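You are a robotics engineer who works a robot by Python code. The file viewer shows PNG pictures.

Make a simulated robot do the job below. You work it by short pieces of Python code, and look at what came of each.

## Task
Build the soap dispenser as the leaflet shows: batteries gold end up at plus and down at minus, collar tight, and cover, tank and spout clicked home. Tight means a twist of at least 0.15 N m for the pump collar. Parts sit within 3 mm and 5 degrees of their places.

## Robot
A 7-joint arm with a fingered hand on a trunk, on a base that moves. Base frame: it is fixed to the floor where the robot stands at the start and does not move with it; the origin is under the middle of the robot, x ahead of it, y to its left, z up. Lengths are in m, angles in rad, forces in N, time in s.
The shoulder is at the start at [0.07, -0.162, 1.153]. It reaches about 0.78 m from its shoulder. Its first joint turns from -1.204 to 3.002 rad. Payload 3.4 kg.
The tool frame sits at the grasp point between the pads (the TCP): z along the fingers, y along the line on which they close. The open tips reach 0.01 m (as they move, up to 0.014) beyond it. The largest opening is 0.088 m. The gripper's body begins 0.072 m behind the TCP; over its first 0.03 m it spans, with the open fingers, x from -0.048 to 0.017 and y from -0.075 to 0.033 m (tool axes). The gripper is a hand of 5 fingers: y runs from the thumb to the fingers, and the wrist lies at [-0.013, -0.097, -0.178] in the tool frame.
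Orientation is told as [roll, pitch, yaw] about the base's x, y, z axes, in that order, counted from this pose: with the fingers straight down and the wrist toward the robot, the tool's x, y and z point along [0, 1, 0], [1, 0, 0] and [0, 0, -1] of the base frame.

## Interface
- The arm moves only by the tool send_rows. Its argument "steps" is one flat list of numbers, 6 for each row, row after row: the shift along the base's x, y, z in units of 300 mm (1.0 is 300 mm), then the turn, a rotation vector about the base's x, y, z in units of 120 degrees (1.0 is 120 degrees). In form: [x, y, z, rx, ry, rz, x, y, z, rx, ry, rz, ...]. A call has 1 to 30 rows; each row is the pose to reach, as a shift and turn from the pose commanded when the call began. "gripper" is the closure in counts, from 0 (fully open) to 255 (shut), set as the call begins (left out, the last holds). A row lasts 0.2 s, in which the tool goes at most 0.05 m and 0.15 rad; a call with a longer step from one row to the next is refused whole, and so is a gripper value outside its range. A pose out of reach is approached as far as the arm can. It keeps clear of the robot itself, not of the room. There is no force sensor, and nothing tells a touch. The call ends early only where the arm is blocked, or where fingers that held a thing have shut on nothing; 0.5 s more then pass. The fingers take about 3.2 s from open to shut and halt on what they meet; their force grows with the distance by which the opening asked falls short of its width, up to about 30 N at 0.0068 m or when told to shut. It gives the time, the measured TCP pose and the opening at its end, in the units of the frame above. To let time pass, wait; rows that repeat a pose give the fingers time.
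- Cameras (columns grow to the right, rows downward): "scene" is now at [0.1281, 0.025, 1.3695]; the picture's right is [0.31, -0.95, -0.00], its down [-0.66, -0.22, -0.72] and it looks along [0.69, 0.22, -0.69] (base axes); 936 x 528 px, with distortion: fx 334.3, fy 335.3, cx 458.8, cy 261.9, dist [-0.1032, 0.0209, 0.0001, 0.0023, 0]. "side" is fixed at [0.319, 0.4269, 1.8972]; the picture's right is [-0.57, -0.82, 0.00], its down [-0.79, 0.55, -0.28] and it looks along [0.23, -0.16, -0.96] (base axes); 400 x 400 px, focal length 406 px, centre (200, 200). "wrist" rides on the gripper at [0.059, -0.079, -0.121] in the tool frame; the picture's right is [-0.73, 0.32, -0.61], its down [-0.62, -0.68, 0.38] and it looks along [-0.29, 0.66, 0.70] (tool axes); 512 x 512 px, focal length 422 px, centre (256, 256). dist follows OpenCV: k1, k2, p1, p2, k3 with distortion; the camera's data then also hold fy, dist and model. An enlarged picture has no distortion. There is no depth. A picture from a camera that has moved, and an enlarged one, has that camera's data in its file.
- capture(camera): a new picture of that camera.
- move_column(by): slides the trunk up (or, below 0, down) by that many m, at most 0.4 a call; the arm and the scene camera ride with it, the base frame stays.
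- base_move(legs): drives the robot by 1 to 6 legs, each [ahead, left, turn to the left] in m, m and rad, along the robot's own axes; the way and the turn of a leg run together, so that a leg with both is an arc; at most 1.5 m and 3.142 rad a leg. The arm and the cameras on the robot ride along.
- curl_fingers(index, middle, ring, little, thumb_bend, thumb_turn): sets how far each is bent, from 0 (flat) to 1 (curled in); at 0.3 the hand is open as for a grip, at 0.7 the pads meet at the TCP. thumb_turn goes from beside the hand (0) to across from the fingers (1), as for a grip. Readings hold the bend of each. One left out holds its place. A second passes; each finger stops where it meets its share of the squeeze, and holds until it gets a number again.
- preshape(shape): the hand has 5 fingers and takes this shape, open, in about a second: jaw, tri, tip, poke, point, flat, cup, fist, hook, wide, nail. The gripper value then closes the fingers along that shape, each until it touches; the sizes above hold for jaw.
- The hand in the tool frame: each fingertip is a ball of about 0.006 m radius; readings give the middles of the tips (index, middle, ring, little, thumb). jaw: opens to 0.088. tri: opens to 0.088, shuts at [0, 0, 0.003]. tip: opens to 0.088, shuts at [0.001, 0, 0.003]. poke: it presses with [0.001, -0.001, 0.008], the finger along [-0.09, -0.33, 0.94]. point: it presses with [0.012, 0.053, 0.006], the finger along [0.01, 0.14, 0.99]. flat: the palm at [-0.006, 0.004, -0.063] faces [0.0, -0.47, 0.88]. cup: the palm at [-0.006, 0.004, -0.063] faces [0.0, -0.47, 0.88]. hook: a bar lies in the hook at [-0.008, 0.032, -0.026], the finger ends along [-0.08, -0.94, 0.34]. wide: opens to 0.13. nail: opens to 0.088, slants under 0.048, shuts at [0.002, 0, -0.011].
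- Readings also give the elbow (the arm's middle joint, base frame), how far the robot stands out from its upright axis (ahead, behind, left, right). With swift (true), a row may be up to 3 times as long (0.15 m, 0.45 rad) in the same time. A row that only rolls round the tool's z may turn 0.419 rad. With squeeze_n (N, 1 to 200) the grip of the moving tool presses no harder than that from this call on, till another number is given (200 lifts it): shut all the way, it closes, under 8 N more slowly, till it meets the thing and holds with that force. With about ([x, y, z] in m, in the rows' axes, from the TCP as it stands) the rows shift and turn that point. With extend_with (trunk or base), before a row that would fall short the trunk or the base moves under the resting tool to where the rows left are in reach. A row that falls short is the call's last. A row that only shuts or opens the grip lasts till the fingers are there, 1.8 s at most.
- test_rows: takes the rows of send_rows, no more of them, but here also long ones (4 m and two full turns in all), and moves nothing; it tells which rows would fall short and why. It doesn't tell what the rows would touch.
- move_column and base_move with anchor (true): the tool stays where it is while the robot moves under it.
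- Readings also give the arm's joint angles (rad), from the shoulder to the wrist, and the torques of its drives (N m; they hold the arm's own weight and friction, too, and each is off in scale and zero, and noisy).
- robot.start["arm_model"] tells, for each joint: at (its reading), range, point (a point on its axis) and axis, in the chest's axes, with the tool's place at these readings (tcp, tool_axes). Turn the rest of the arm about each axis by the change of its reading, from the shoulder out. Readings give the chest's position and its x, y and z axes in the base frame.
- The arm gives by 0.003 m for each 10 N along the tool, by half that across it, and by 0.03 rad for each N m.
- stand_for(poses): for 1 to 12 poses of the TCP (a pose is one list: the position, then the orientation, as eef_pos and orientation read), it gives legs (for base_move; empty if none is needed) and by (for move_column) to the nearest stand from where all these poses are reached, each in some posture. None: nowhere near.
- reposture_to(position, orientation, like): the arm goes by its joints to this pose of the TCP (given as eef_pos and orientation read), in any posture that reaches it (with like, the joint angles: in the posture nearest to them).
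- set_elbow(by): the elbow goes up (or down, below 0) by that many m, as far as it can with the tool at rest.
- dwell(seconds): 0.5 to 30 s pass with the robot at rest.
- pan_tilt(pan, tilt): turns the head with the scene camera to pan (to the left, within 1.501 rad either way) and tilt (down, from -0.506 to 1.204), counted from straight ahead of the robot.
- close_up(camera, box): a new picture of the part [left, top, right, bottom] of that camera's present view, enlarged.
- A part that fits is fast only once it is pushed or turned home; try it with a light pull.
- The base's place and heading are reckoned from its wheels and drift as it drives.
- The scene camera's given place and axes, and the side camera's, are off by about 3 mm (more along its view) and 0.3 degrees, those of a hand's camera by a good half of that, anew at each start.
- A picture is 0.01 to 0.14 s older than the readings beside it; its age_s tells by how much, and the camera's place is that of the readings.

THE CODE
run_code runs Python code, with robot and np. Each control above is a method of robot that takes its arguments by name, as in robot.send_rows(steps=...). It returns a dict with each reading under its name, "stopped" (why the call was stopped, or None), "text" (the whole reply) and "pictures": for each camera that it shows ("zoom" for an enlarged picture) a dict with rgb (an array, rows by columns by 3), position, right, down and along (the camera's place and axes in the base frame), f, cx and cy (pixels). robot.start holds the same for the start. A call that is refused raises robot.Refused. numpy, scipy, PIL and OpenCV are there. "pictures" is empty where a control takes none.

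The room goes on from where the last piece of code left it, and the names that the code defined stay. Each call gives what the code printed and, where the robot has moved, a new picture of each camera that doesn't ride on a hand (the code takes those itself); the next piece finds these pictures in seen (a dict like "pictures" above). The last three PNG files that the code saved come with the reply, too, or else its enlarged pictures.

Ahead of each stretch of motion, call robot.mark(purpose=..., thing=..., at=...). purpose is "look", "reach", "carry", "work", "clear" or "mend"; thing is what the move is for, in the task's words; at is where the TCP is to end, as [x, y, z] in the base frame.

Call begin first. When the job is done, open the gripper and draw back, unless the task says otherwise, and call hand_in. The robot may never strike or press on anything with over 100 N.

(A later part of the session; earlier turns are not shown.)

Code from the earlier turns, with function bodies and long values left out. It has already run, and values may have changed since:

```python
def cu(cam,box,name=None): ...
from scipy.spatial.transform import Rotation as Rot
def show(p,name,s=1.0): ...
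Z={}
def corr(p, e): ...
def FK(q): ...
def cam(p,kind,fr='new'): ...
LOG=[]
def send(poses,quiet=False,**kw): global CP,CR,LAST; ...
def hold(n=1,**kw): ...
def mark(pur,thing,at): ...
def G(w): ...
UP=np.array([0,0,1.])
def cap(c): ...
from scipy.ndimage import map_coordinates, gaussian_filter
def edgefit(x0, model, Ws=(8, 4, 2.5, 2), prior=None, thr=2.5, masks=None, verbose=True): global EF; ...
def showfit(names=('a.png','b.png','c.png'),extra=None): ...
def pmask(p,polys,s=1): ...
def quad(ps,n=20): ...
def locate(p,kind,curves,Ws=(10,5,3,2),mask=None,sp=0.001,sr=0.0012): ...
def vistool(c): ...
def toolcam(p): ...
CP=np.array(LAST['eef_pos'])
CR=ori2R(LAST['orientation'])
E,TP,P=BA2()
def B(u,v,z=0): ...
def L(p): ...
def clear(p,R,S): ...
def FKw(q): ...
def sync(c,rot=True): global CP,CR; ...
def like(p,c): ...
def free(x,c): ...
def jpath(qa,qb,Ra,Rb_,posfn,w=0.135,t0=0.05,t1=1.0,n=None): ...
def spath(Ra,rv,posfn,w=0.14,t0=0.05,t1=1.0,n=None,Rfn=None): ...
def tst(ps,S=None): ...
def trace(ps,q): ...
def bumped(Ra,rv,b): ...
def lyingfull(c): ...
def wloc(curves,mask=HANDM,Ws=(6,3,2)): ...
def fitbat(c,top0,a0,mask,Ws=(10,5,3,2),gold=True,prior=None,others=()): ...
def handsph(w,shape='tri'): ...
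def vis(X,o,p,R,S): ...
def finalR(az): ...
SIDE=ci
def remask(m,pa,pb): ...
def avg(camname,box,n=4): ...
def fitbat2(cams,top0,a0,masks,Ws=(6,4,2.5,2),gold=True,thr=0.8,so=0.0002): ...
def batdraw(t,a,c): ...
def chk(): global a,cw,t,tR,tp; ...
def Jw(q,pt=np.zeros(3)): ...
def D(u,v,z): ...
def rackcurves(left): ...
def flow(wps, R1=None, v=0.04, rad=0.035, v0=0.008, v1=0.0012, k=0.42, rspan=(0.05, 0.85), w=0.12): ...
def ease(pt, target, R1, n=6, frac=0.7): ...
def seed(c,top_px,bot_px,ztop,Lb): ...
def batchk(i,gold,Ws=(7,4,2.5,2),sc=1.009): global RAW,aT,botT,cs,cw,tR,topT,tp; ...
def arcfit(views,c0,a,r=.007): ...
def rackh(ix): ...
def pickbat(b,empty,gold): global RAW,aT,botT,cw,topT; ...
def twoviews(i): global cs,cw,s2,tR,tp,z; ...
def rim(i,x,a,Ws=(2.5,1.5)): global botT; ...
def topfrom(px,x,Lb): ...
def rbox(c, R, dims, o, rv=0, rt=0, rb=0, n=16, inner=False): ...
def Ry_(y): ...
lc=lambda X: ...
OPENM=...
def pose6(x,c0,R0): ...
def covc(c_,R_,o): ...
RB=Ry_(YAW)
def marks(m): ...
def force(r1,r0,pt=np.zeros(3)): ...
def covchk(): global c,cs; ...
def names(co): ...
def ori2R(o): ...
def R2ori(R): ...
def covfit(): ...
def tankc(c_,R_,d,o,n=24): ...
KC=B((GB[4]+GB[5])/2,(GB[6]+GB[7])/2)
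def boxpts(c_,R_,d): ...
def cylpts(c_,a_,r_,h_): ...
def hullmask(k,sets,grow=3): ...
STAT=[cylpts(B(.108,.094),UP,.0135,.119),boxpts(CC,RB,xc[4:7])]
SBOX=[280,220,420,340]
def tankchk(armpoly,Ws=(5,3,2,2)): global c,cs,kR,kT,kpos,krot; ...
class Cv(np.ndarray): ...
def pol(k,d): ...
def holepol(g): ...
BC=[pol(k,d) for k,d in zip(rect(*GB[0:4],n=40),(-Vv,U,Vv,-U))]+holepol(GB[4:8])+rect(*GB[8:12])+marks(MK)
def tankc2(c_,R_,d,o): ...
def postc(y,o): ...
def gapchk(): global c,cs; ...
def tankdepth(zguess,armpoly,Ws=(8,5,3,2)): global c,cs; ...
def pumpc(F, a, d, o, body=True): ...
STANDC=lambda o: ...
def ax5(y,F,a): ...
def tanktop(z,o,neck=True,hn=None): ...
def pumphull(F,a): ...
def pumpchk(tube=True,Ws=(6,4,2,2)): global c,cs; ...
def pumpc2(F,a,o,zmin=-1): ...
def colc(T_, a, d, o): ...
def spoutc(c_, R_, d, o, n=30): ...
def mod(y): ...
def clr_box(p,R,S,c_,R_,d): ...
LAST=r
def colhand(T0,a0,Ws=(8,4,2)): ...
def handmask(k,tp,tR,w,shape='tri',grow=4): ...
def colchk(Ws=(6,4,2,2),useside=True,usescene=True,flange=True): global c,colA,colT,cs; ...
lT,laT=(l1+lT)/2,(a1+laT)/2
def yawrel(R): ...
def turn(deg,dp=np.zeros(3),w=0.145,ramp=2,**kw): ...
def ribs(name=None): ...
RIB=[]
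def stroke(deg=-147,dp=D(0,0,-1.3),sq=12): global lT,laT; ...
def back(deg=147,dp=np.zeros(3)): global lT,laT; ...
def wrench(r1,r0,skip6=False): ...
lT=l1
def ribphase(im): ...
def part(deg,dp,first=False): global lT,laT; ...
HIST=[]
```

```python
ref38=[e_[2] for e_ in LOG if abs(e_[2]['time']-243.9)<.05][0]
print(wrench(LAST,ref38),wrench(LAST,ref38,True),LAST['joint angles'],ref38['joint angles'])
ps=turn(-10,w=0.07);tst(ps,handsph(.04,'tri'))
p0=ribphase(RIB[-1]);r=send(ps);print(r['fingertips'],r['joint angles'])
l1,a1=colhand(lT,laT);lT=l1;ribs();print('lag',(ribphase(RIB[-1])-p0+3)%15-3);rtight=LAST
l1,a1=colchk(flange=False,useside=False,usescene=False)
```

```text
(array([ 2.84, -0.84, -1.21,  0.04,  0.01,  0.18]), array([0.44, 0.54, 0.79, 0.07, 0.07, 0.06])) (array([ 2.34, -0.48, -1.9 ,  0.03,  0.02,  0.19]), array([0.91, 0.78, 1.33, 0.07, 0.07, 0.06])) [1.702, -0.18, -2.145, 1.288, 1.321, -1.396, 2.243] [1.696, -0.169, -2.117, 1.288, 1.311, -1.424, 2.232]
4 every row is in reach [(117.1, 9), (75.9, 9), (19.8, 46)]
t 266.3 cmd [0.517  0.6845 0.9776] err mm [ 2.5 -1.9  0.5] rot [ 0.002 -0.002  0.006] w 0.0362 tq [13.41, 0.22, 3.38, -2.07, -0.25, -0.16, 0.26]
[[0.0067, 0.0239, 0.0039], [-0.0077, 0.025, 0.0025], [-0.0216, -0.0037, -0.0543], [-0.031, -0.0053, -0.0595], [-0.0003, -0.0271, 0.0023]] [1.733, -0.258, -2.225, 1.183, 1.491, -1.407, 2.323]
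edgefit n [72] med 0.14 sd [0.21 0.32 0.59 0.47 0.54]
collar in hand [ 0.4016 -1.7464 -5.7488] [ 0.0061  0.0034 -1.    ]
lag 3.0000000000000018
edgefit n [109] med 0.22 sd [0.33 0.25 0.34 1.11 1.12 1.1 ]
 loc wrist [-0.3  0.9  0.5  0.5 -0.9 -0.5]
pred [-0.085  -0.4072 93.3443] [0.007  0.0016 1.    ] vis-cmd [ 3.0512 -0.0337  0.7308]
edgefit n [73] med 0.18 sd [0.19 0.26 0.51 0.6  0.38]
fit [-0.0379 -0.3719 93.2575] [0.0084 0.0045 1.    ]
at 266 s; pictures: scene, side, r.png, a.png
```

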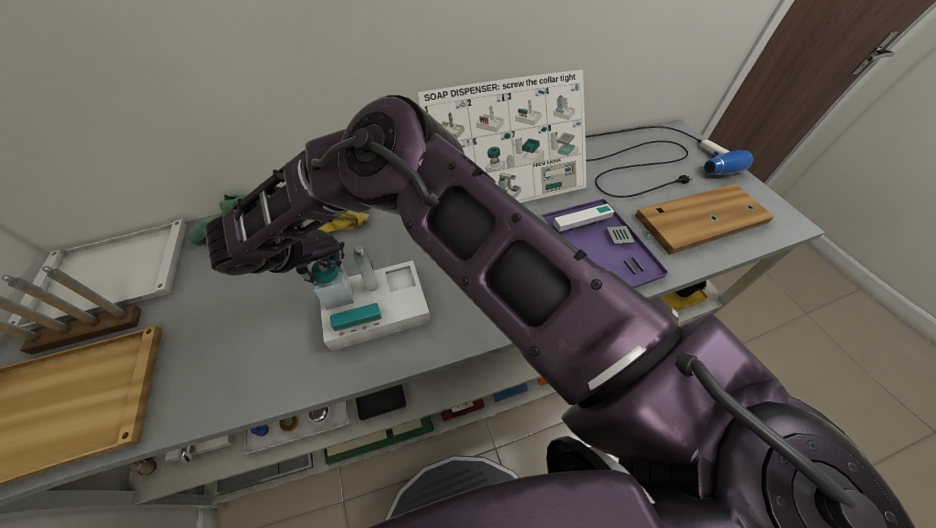

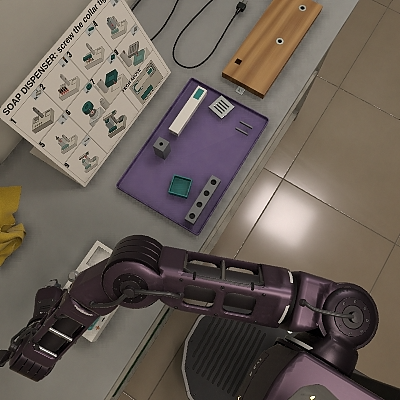

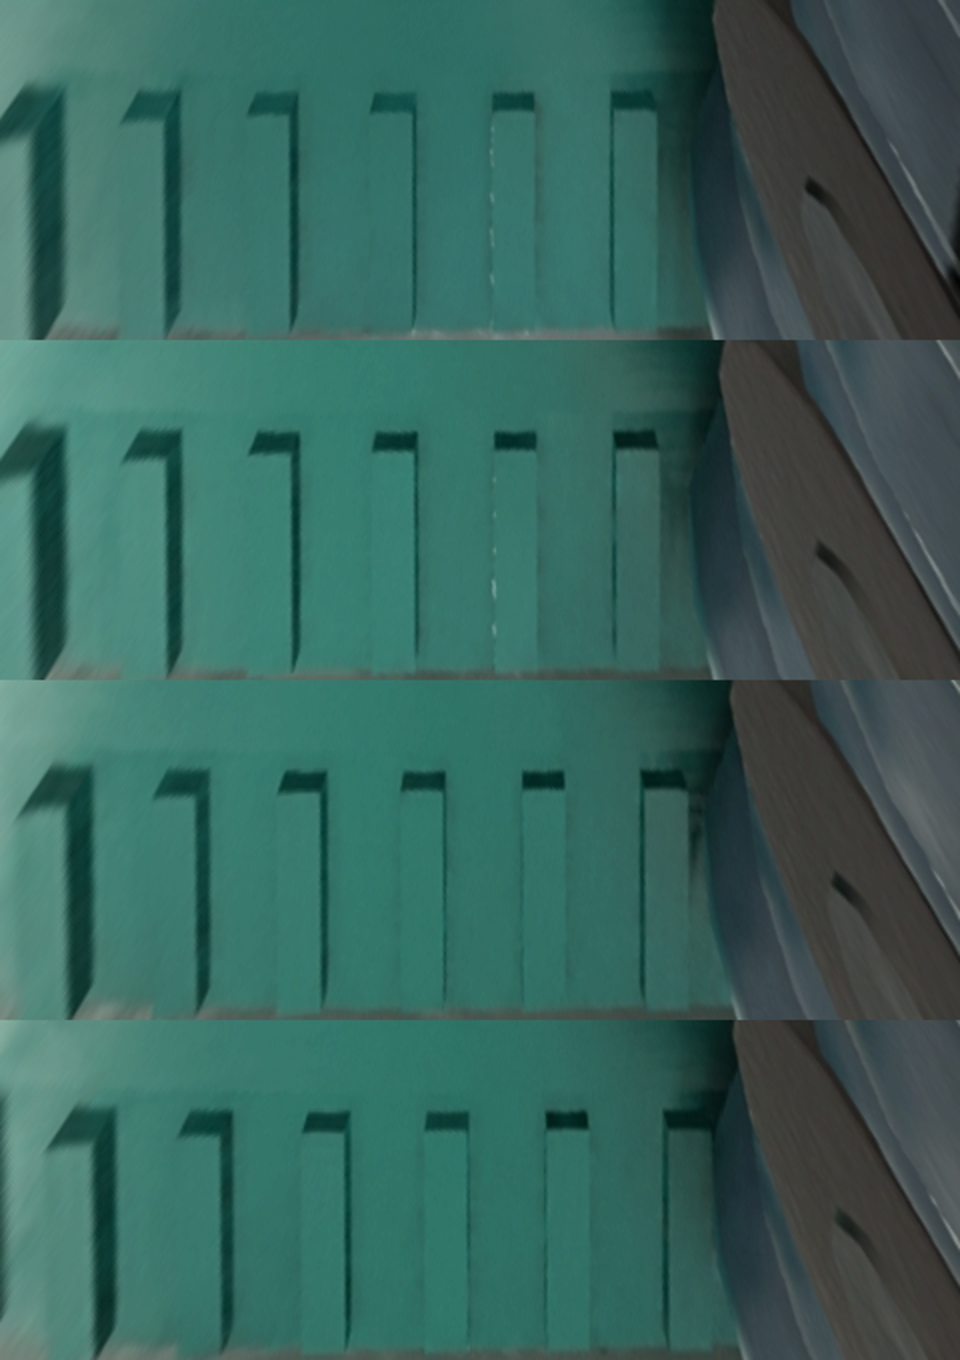

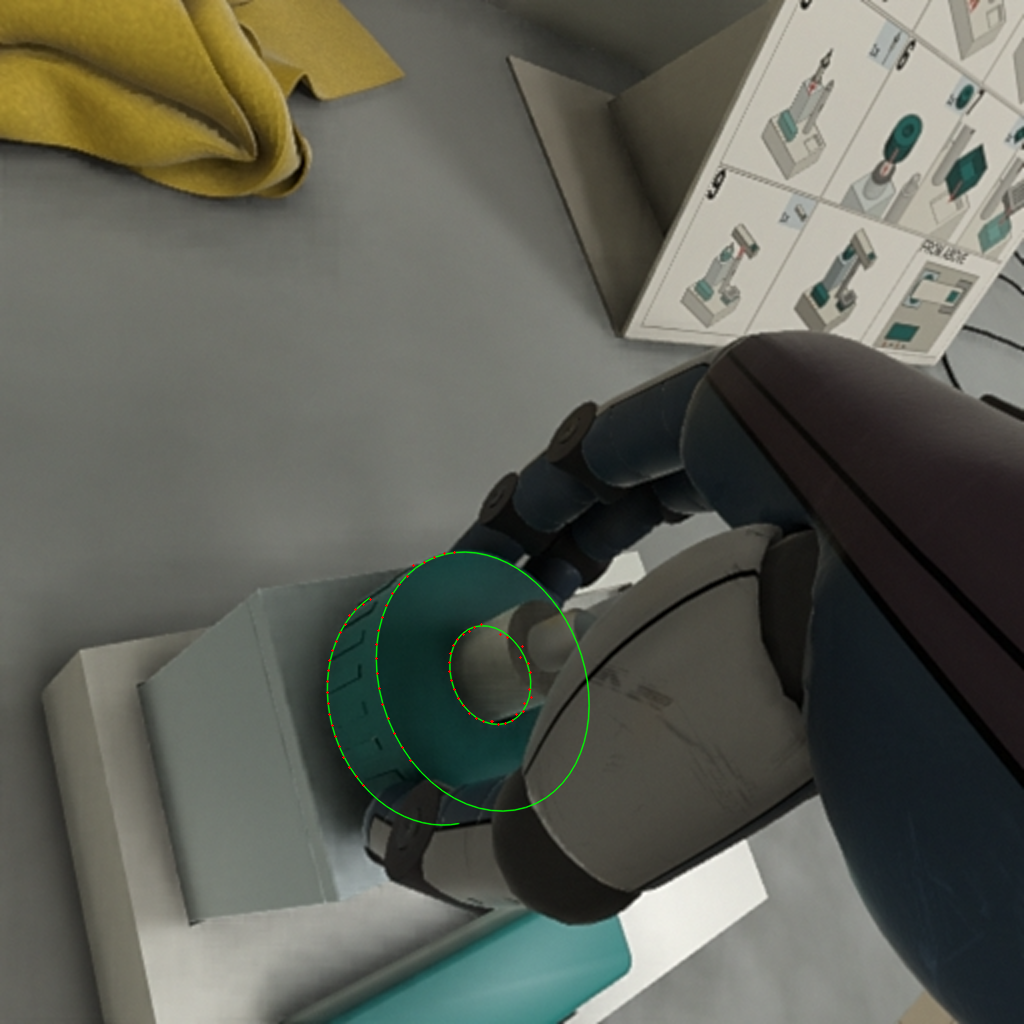

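```python
def feats(q,j):
    p,R,pts,axs=FK(np.array(q));f=[1.]
    for k in range(j+1,7): f+=[np.cross(axs[j],pts[k]-pts[j])[2]*10,np.cross(axs[j],axs[k])[2]*.3]
    f+=[np.cross(axs[j],p-pts[j])[2]*10]+[np.cross(axs[j],R[:,i])[2] for i in range(3)]
    return f
free=[e_[2] for e_ in LOG if not(140<e_[2]['time']<144 or 163<e_[2]['time']<166 or (e_[2]['time']>220 and e_[2]['gripper_width']<.045))]
GM=[];GS=[]
for j in range(7):
    A=np.array([feats(d_['joint angles'],j) for d_ in free]);b=np.array([d_['joint torques'][j] for d_ in free]);wt_=np.ones(len(b))
    for it in range(5):
        co=np.linalg.solve((A.T*wt_)@A+1e-2*np.eye(A.shape[1]),(A.T*wt_)@b);rs=b-A@co;s_=1.48*np.median(np.abs(rs));wt_=1/(1+(rs/(2.5*s_))**2)
    GM.append(co);GS.append(s_)
GS=np.array(GS);print(len(free),GS.round(3))
def wr(r,pt=np.zeros(3),mxy=.07,mz=1.):
    q=r['joint angles'];dt=np.array(r['joint torques'])-np.array([np.dot(feats(q,j),GM[j]) for j in range(7)])
    J=Jw(q,pt);A=np.vstack([J.T/GS[:,None],np.diag([0,0,0,1/mxy,1/mxy,1/mz])]);b=np.concatenate([-dt/GS,np.zeros(6)])
    return np.linalg.lstsq(A,b,rcond=None)[0].round(2),np.sqrt(np.diag(np.linalg.inv(A.T@A)))[5].round(3)
for e_ in LOG:
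    if e_[2]['time']>219: print(e_[2]['time'],e_[2]['gripper_width'],round(yawrel(e_[1])),*wr(e_[2]))
```

```text
89 [0.37  0.481 0.136 0.173 0.064 0.057 0.035]
219.4 0.0369 100 [ 0.24  0.13  0.15 -0.01 -0.02 -0.01] 0.057
220.8 0.0368 100 [-1.26 -0.11  4.36 -0.03  0.02  0.03] 0.057
225.1 0.0371 -40 [ 2.2  -0.63  3.31  0.05 -0.01  0.03] 0.053
229.5 0.0531 112 [ 0.    0.21  0.23 -0.   -0.01  0.02] 0.055
234.1 0.0371 -35 [ 2.88 -2.65 -1.48  0.02  0.    0.08] 0.054
238.0 0.053 112 [-0.23  0.03  0.1   0.    0.01  0.02] 0.056
242.6 0.0388 -38 [-1.36  1.68 -3.2   0.01  0.01  0.08] 0.053
243.9 0.0533 -38 [-0.03  0.09  0.31 -0.01 -0.   -0.02] 0.053
247.2 0.0533 112 [-0.09  0.01  0.12 -0.02  0.    0.04] 0.055
249.9 0.0374 62 [-0.96 -0.9  -2.56  0.04  0.04 -0.02] 0.062
251.8 0.037 12 [-0.31 -0.94 -0.98  0.05 -0.01 -0.03] 0.054
253.7 0.0375 -38 [ 0.64  0.88 -1.79  0.03 -0.03 -0.03] 0.053
257.8 0.0537 117 [ 0.4   0.07  0.35 -0.01  0.04  0.03] 0.055
260.8 0.0369 47 [-0.91  0.25  0.56 -0.03  0.04  0.07] 0.057
262.4 0.0363 7 [ 0.86  1.64  0.9  -0.01 -0.    0.01] 0.054
263.9 0.0375 -18 [ 2.85  0.41  2.15  0.08 -0.03 -0.05] 0.053
265.2 0.0365 -38 [ 2.8  -1.   -0.97  0.05  0.    0.16] 0.053
266.3 0.0362 -48 [ 1.91  0.38 -1.11  0.03  0.01  0.31] 0.053
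at 266 s; pictures: none, as the robot has not moved
```

```python
def dripc(c_,R_,d,o,n=20,zmin=None):
    # d: outer, height, inner
    q=[c_+R_@np.array([a*d[2]/2,b*d[2]/2,d[1]]) for a,b in[(-1,-1),(1,-1),(1,1),(-1,1)]]
    return rbox(c_,R_,[d[0],d[0],d[1]],o,.0004,.0004,.0004,n=n)+quad(q,n)
dc=np.mean([P[k] for k in('trFL','trFR','trBR','trBL')],0)
vs=[cam(Z['drip4'],'scene'),Z['drip5s']]
def mod(y):
    out=[]
    for i,k in enumerate(vs):
        k=corr(k,np.r_[y[7+3*i:10+3*i],0,0,0]);out.append((k,dripc(y[:3],Ry_(y[3]*20),y[4:7],k['position'])))
    return out
yd=edgefit(np.r_[dc[:2],.8527,.69/20,.052,.02,.046,np.zeros(6)],mod,Ws=(8,5,3,2),prior=lambda y:np.r_[y[7:]/.0005,(y[2]-.8527)/.0004],thr=1.2);showfit(['a.png']);print(yd[:3],yd[3]*20,yd[4:7]*1000)
DC=yd[:3].copy();RD=Ry_(yd[3]*20);DD=yd[4:7].copy()
def gratec(T_,R_,d,o,n=20,slots=True):
    # T_: middle of the top; d: side, thickness, slot pitch, slot width, slot length
    out=rbox(T_-R_[:,2]*d[1],R_,[d[0],d[0],d[1]],o,n=n,inner=False)+quad([T_+R_@np.array([a*d[0]/2,b*d[0]/2,0]) for a,b in[(-1,-1),(1,-1),(1,1),(-1,1)]],n)
    if slots:
        for i in range(4):
            for k,dk in zip(quad([T_+R_@np.array([(i-1.5)*d[2]+a*d[3]/2,b*d[4]/2,0]) for a,b in[(-1,-1),(1,-1),(1,1),(-1,1)]],6),(R_[:,1],-R_[:,0],-R_[:,1],R_[:,0])): out.append(pol(k,dk))
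    return out
gc=np.mean([P[k] for k in('gFL','gFR','gBR','gBL')],0)
vs=[Z['grate8'],cam(Z['tank_sc'],'scene','old'),like(avg('side',[188,72,254,138],3),SIDE)]
def mod(y):
    out=[]
    for i,k in enumerate(vs):
        k=corr(k,np.r_[y[9+3*i:12+3*i],0,0,0]);out.append((k,gratec(y[:3],Ry_(y[3]*20),y[4:9],k['position'])))
    return out
yg=edgefit(np.r_[gc,.19/20,.052,.007,.009,.004,.032,np.zeros(9)],mod,Ws=(8,5,3,2),prior=lambda y:y[9:]/.0005,thr=1.2);showfit(['b.png','c.png']);print(yg[:3],yg[3]*20,yg[4:9]*1000)
GC=yg[:3].copy();RG=Ry_(yg[3]*20);GD=yg[4:9].copy()
print([RD.T@(P[k]-DC)*1000 for k in('rBL','rBR')])
```

```text
edgefit n [173, 198] med 0.18 sd [0.44 0.37 0.39 0.09 0.1  0.17 0.08 0.36 0.34 0.47 0.36 0.38 0.49]
[0.6243 0.2933 0.8526] 0.691136130926173 [49.3222 19.0255 48.9051]
edgefit n [296, 286, 295] med 0.21 sd [0.68 0.38 0.81 0.06 0.07 0.07 0.03 0.06 0.08 0.36 0.3  0.43 0.37 0.39 0.46 0.36 0.35 0.48]
[0.7562 0.0658 0.8657] 0.18175595666595162 [51.8276  7.8304  8.9965  4.0478 31.9296]
[array([-82.1993, -36.7966,  22.1693]), array([ 52.1939, -73.5735,  22.1703])]
at 266 s; pictures: a.png, b.png, c.png
```

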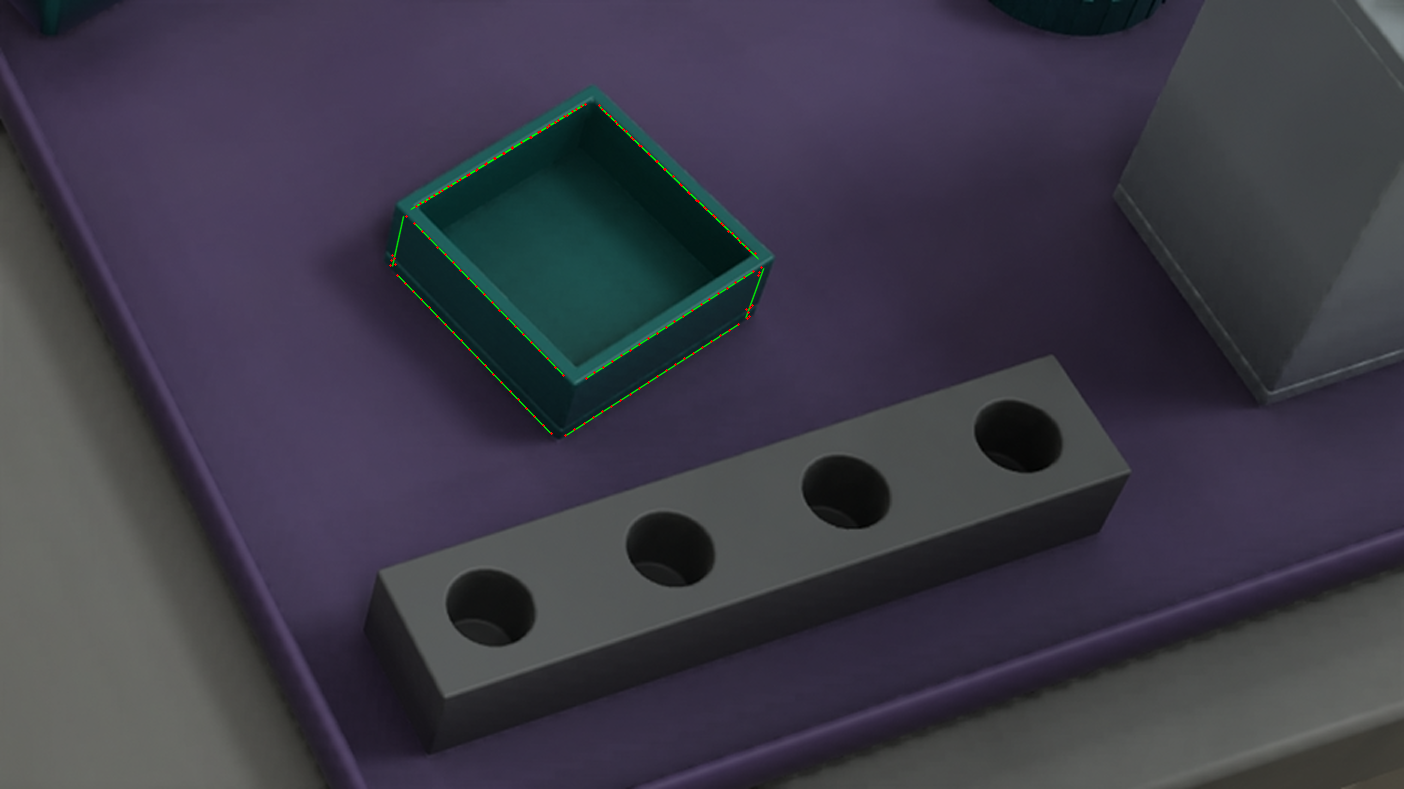

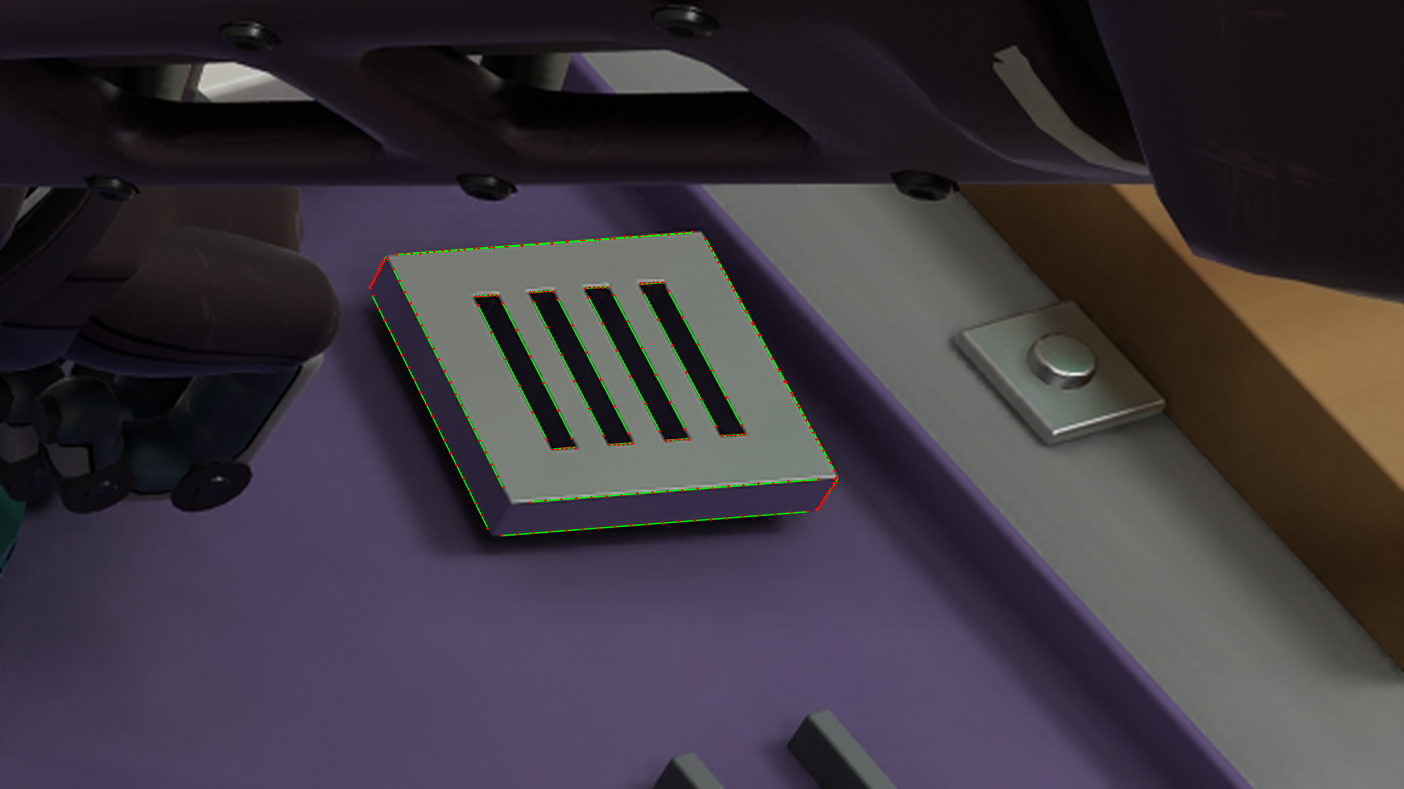

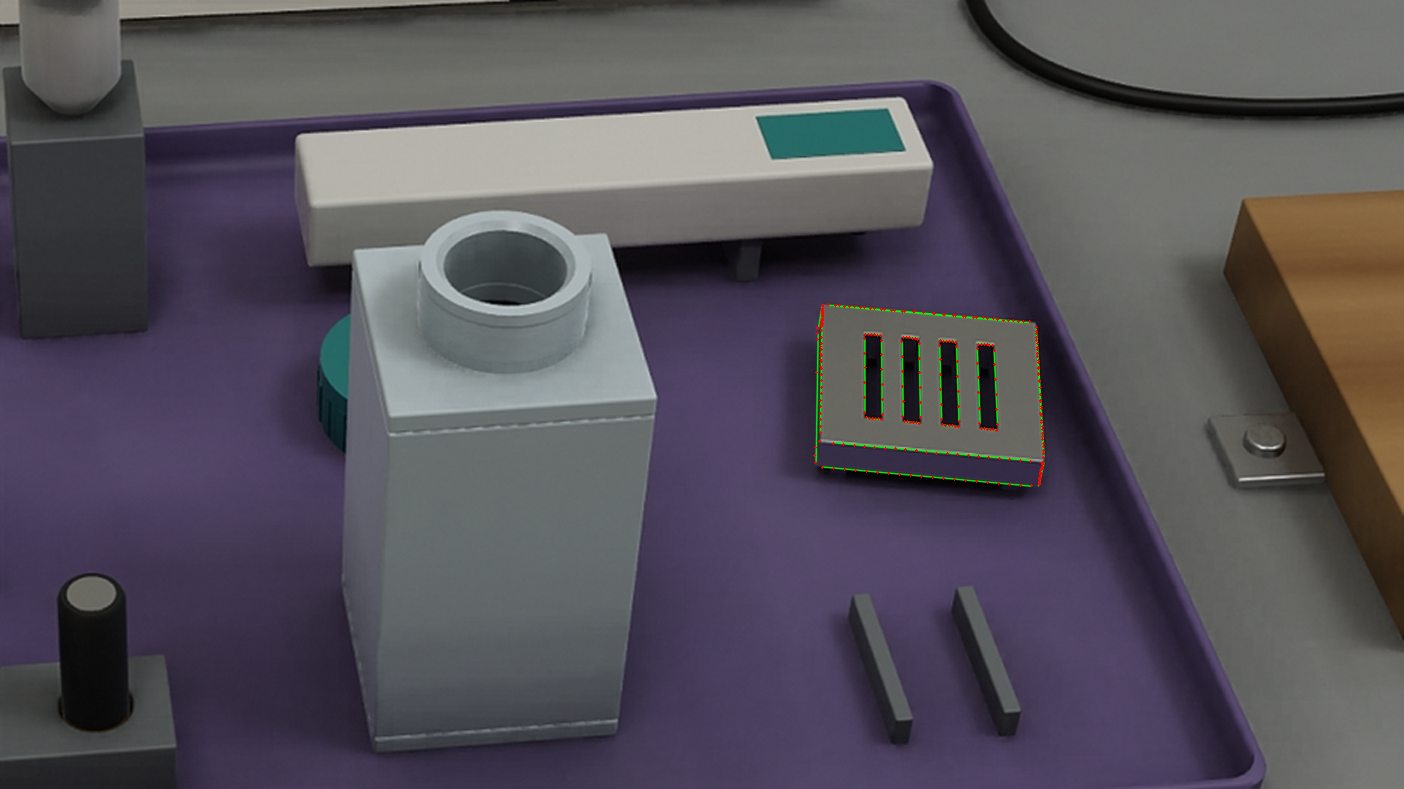

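```python
def dripc(c_,R_,d,o,n=20):
    q=[c_+R_@np.array([a*d[2]/2,b*d[2]/2,d[1]]) for a,b in[(-1,-1),(1,-1),(1,1),(-1,1)]]
    return rbox(c_,R_,[d[0],d[0],d[1]],o,.0004,.0004,.0004,n=n)+[pol(k,dk) for k,dk in zip(quad(q,n),(R_[:,1],-R_[:,0],-R_[:,1],R_[:,0]))]
vs=[cam(Z['drip4'],'scene'),Z['drip5s']]
def mod(y):
    out=[]
    for i,k in enumerate(vs):
        k=corr(k,np.r_[y[7+3*i:10+3*i],0,0,0]);out.append((k,dripc(y[:3],Ry_(y[3]*20),y[4:7],k['position'])))
    return out
yd=edgefit(np.r_[DC[:2],.8527,.69/20,.052,.02,.046,np.zeros(6)],mod,Ws=(4,3,2),prior=lambda y:np.r_[y[7:]/.0005,(y[2]-.8527)/.0004,(y[4]-.052)/.00005],thr=1.2);print(yd[:3],yd[3]*20,yd[4:7]*1000)
DC=yd[:3].copy();RD=Ry_(yd[3]*20);DD=yd[4:7].copy();assert abs(DD[2]-.046)<.001
Rg=ori2R([0,0,yd[3]*20]);DT_=np.array([.001,-.002,.0172]);pg=DC-Rg@DT_;hov=pg+UP*.015
ps=flow([CP+D(-2,0,75),B(.2,.085,.157),hov+D(-15,0,50),hov],Rg,v=0.045,rad=[0.03,.06,0.04],v1=0.005,rspan=(0.15,0.85))
S_=handsph(.064,'tri');tst(ps,S_);print([L(p).round(0).tolist() for p,R in ps])
assert min(clear(p,R,S_)['post'][0] for p,R in ps)>10
mark('clear','collar',CP)
r=hold(1,gripper=G(0.053));print(wrench(rtight,r))
mark('reach','drip tray',pg)
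r=send(ps,gripper=G(0.064))
c=wloc(lambda c:dripc(DC,RD,DD,c['position'])+STANDC(c['position']),mask=OPENM,Ws=(5,3,2));showfit(['a.png'])
tp,tR=vistool(c);print(tR.T@(DC-tp)*1000)
s_=avg('scene',SBOX,3);Z['base9']=locate(s_,'scene',BC,mask=hullmask(cam(s_,'scene'),[boxpts(KC,RB,[.054,.054,.088])]+STAT,3),Ws=(5,3,2));show(s_,'b.png',1.5)
```

```text
edgefit n [200, 200] med 0.23 sd [0.42 0.36 0.38 0.09 0.04 0.14 0.07 0.36 0.33 0.45 0.36 0.38 0.48]
[0.6252 0.2923 0.8526] 0.6938663264428384 [51.9491 19.3449 46.0188]
19 every row is in reach [(24.2, 9), (84.0, 9), (21.0, 19)]
[[36.0, 95.0, 95.0], [36.0, 95.0, 108.0], [35.0, 95.0, 128.0], [46.0, 94.0, 157.0], [85.0, 92.0, 160.0], [124.0, 89.0, 159.0], [164.0, 87.0, 157.0], [202.0, 83.0, 150.0], [239.0, 77.0, 137.0], [274.0, 71.0, 120.0], [309.0, 64.0, 102.0], [344.0, 57.0, 85.0], [378.0, 50.0, 67.0], [411.0, 44.0, 47.0], [427.0, 42.0, 27.0], [433.0, 41.0, 13.0], [436.0, 41.0, 5.0], [438.0, 41.0, 1.0], [440.0, 41.0, -6.0]]
t 267.6 cmd [0.517  0.6845 0.9776] err mm [ 1.  -0.5  1.1] rot [ 0.     0.001 -0.002] w 0.0545 tq [13.19, 0.87, 2.61, -1.56, -0.41, -0.31, 0.0]
(array([ 1.9 ,  0.26, -1.1 ,  0.02,  0.  ,  0.32]), array([0.45, 0.53, 0.8 , 0.07, 0.07, 0.06]))
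t 272.4 cmd [0.6274 0.2929 0.8848] err mm [ 1.2 -1.9  2.7] rot [-0.002 -0.003  0.001] w 0.0642 tq [8.33, 0.21, 3.71, 0.29, -0.11, 0.32, -0.02]
edgefit n [137] med 0.23 sd [0.21 0.2  0.27 1.14 1.14 1.14]
 loc wrist [-0.9  0.7  0.  -0.1 -0.3 -0.4]
 vis-cmd [ 1.8 -2.1 -0.1]  vis-read (tool) [-0.6  0.2  2.9]
[ 3.8815 -2.0085 32.0531]
edgefit n [313] med 0.0 sd [0.56 0.56 0.3  0.78 0.82 0.63]
 loc scene [-0.1  0.1 -0.1 -0.2 -0.1  0.1]
at 272 s; pictures: scene, side, a.png, b.png
```

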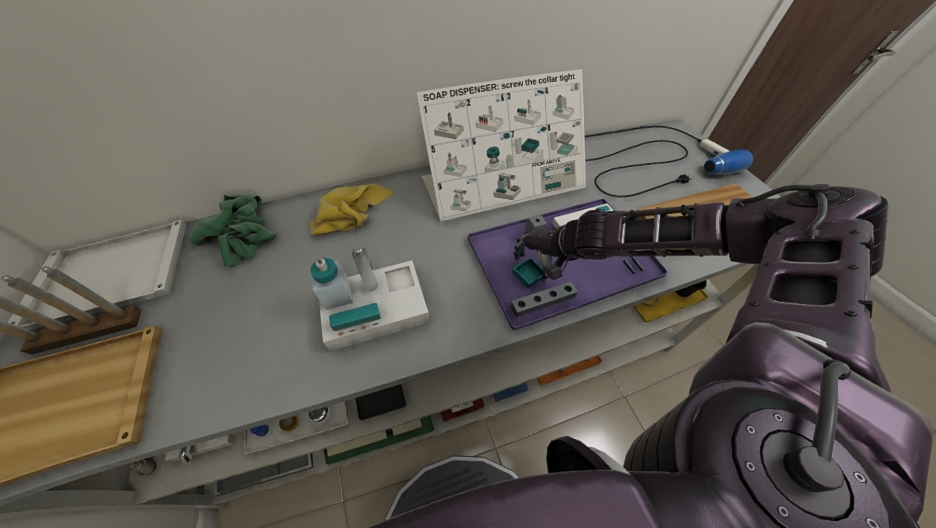

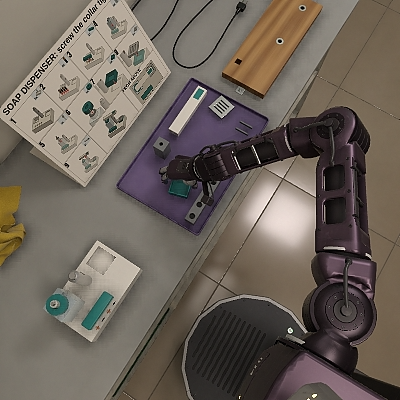

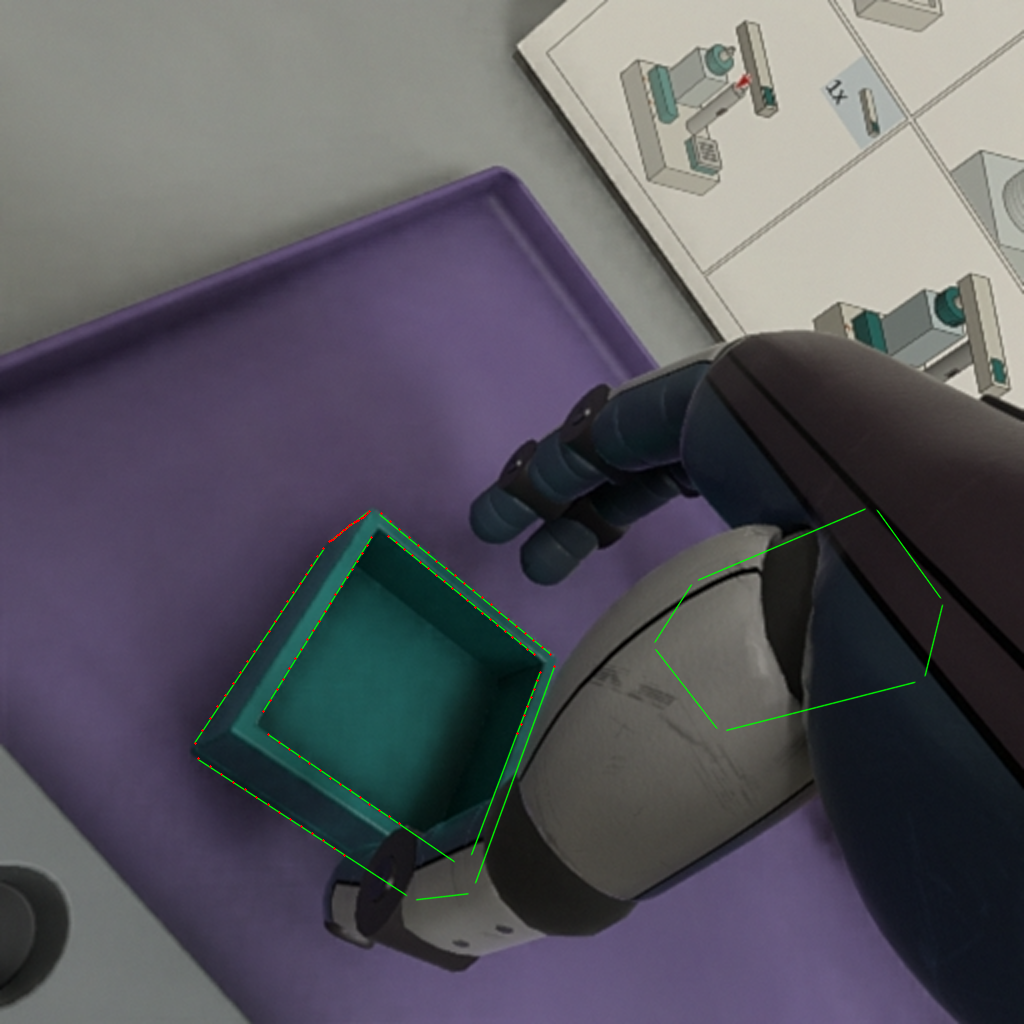

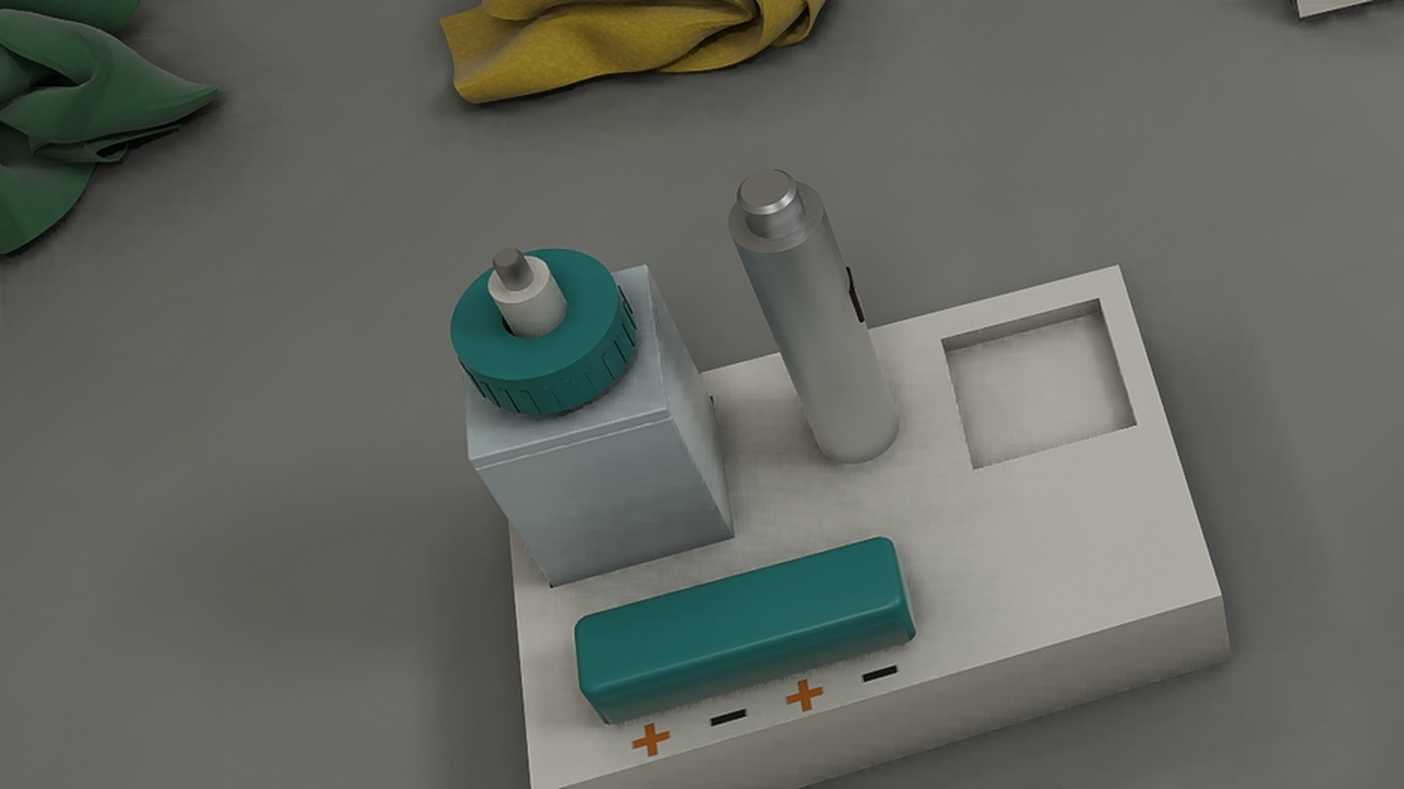

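```python
sync(c);DT_=np.array([.0008,-.002,.0165])
send(ease(DT_,DC,Rg,n=4,frac=0.6),gripper=G(0.058))
r=hold(1,gripper=G(0.044),squeeze_n=10);print(r['fingertips'])
DRIPM=[[(320,900),(335,820),(400,780),(490,780),(520,730),(575,640),(520,595),(450,545),(480,470),(600,380),(740,320),(850,330),(1024,390),(1024,1024),(930,1024),(800,820),(600,950),(420,950)]]
wt=toolcam(cap('wrist'));g=(CR.T@(DC-CP),CR.T@RD)
x=edgefit(np.zeros(6),lambda x:[(wt,dripc(*pose6(x,*g),DD,wt['position']))],Ws=(5,3,2,2),prior=lambda x:x/0.002,masks=[pmask(wt,DRIPM,2)],thr=1.5);showfit(['a.png'])
print(x[:3]*1000,x[3:]*20,g[0]);dT,dR=pose6(x,*g)
show(cu('scene',[490,230,580,300]),'b.png',1.3)
```

```text
sync mm [ 1.8 -2.1 -0.1] [-0.0021 -0.0026  0.0015]
t 273.7 cmd [0.6272 0.293  0.8691] err mm [ 0.4 -0.3  1.8] rot [-0.002 -0.003  0.   ] w 0.0581 tq [7.67, 0.78, 3.81, 0.37, -0.1, 0.42, -0.02]
t 274.8 cmd [0.6272 0.293  0.8691] err mm [ 0.4 -0.4  1.5] rot [-0.002 -0.003  0.   ] w 0.0468 tq [7.88, 1.66, 3.91, 0.57, -0.18, 0.34, -0.01]
[[0.0075, 0.0301, 0.0034], [-0.0068, 0.0296, 0.0035], [-0.0214, -0.0062, -0.0484], [-0.0302, -0.0072, -0.0549], [0.001, -0.0306, 0.0021]]
edgefit n [84] med 0.24 sd [0.14 0.37 0.61 0.41 0.34 0.2 ]
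[1.3396 2.5967 0.4615] [-0.0924  0.0105  0.0047] [ 0.0008 -0.002   0.0165]
at 275 s; pictures: scene, side, a.png, b.png
```

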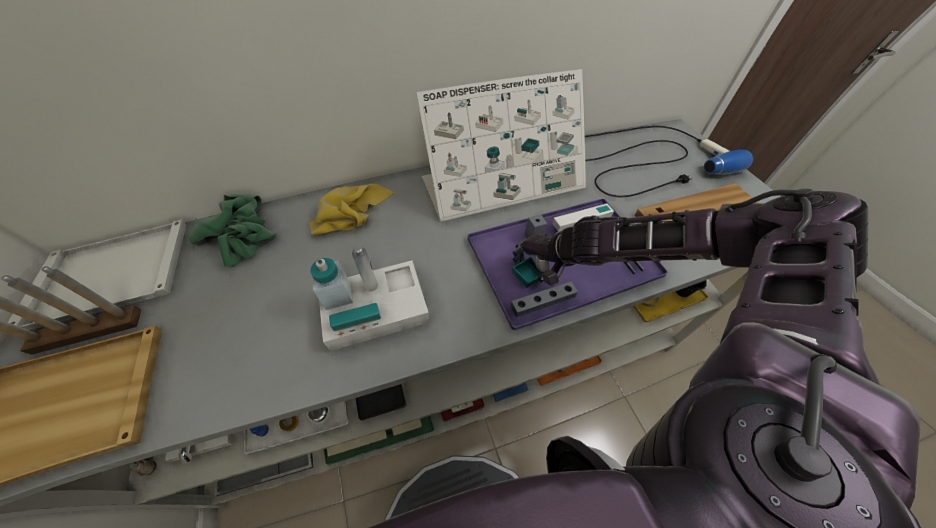

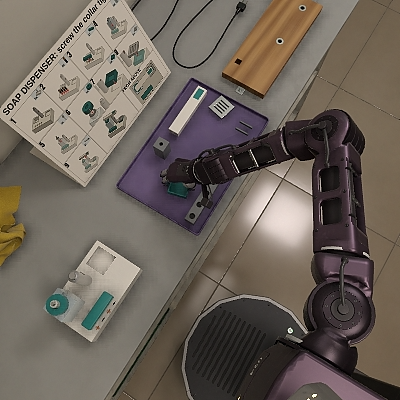

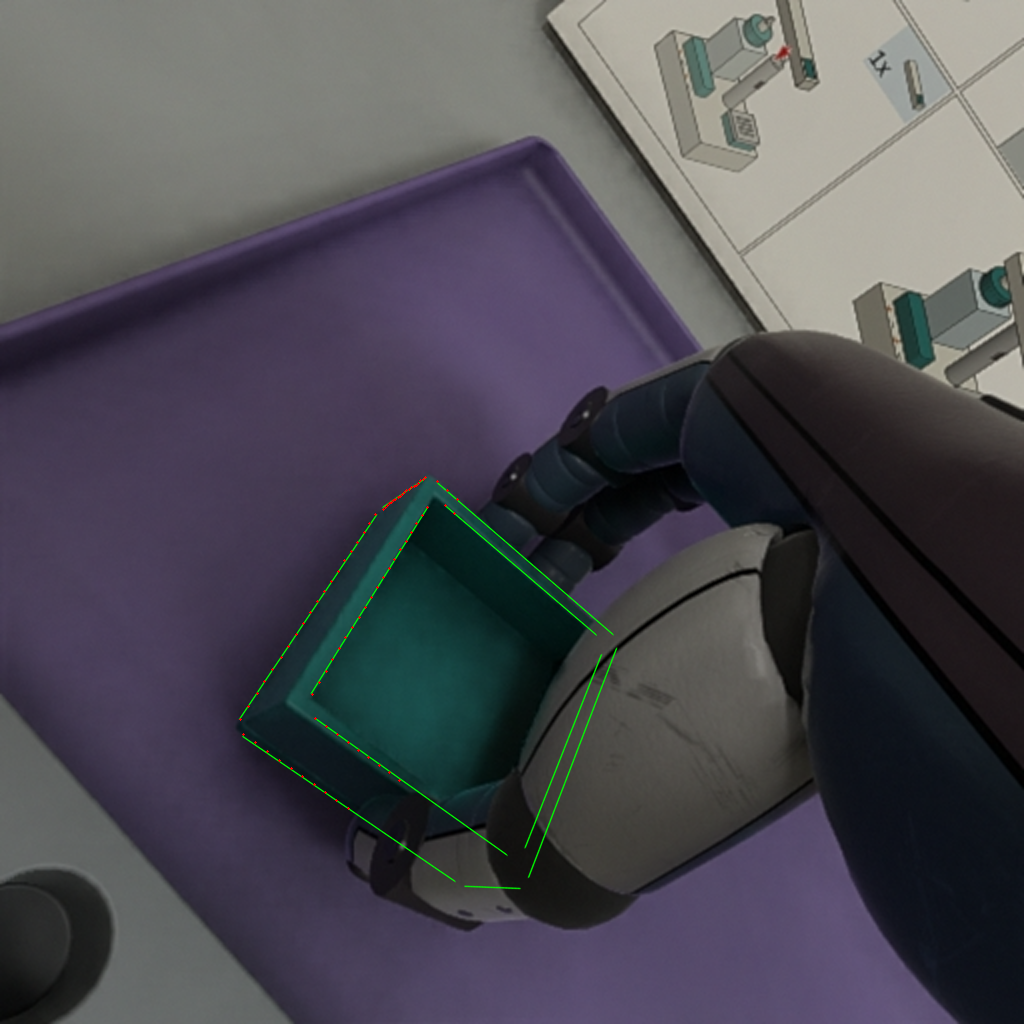

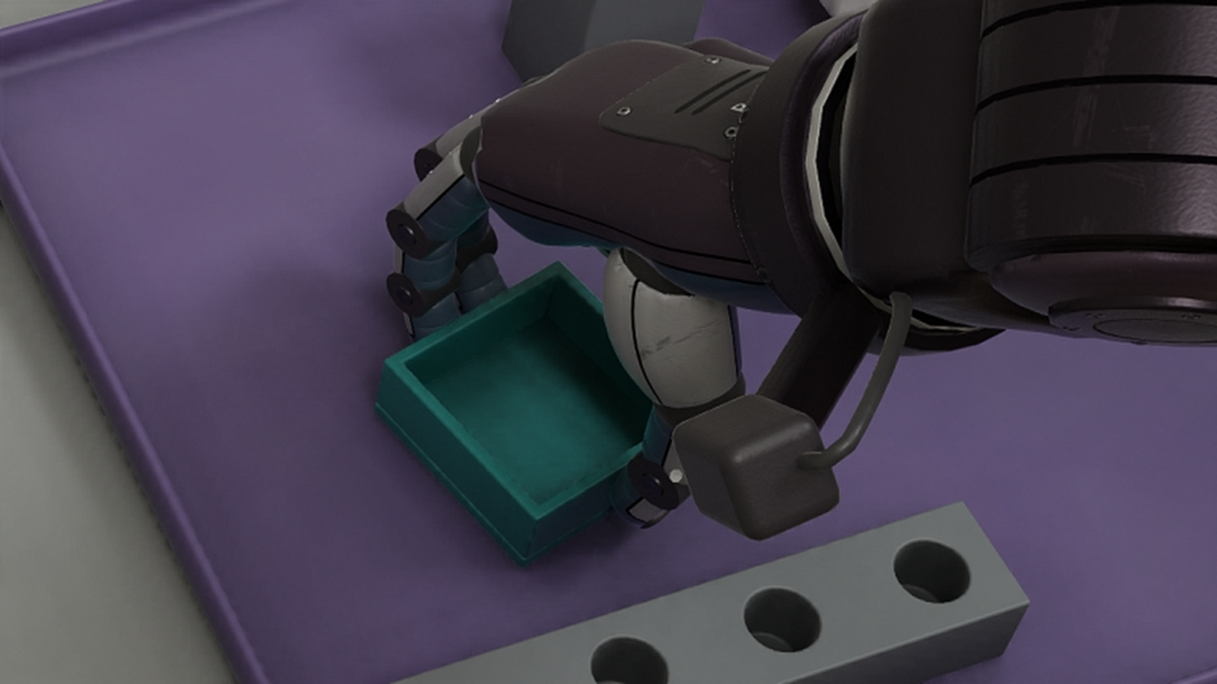

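```python
RACKC=rackcurves([])[:4]+rackh([0,1,2,3])
w=cap('wrist');c=cam(w,'wrist')
s_=avg('scene',[490,240,590,315],3);k=cam(s_,'scene');tp,tR=CP,CR
am=handmask(k,tp,tR,.048,grow=10);cs=locate(s_,'scene',RACKC,mask=am,Ws=(6,3,2))
ks=like(avg('side',[150,155,216,221],3),SIDE);am2=handmask(ks,tp,tR,.048,grow=6)
def mod(y):
    gT,gR=pose6(y,dT,dR);p_=CP+y[6:9];gw=(p_+CR@gT,CR@gR)
    return [(wt,dripc(gT,gR,DD,wt['position'])),(cs,dripc(*gw,DD,cs['position'])),(ks,dripc(*gw,DD,ks['position']))]
y=edgefit(np.zeros(9),mod,Ws=(6,4,2,2),prior=lambda y:y/np.r_[[.002]*6,[.001]*3],masks=[pmask(wt,DRIPM,2),am,am2],thr=1.2);showfit()
gT,gR=pose6(y,dT,dR);print(gT*1000,Rot.from_matrix(RD.T@CR@gR).as_rotvec(),y[6:]*1000,RD.T@(CP+y[6:9]+CR@gT-DC)*1000)
```

```text
edgefit n [291] med 0.27 sd [0.56 0.63 0.49 0.93 0.88 0.78]
 loc scene [ 0.4  0.1  2.  -0.4 -0.   0.5]
edgefit n [78, 88, 80] med 0.24 sd [0.12 0.27 0.5  0.29 0.19 0.13 0.27 0.12 0.51]
[ 2.4557 -0.7707 15.5297] [ 0.0067  0.0069 -0.0213] [ 0.3946 -0.2056  0.7619] [-1.2453  1.4012  1.7321]
at 275 s; pictures: a.png, b.png, c.png
```

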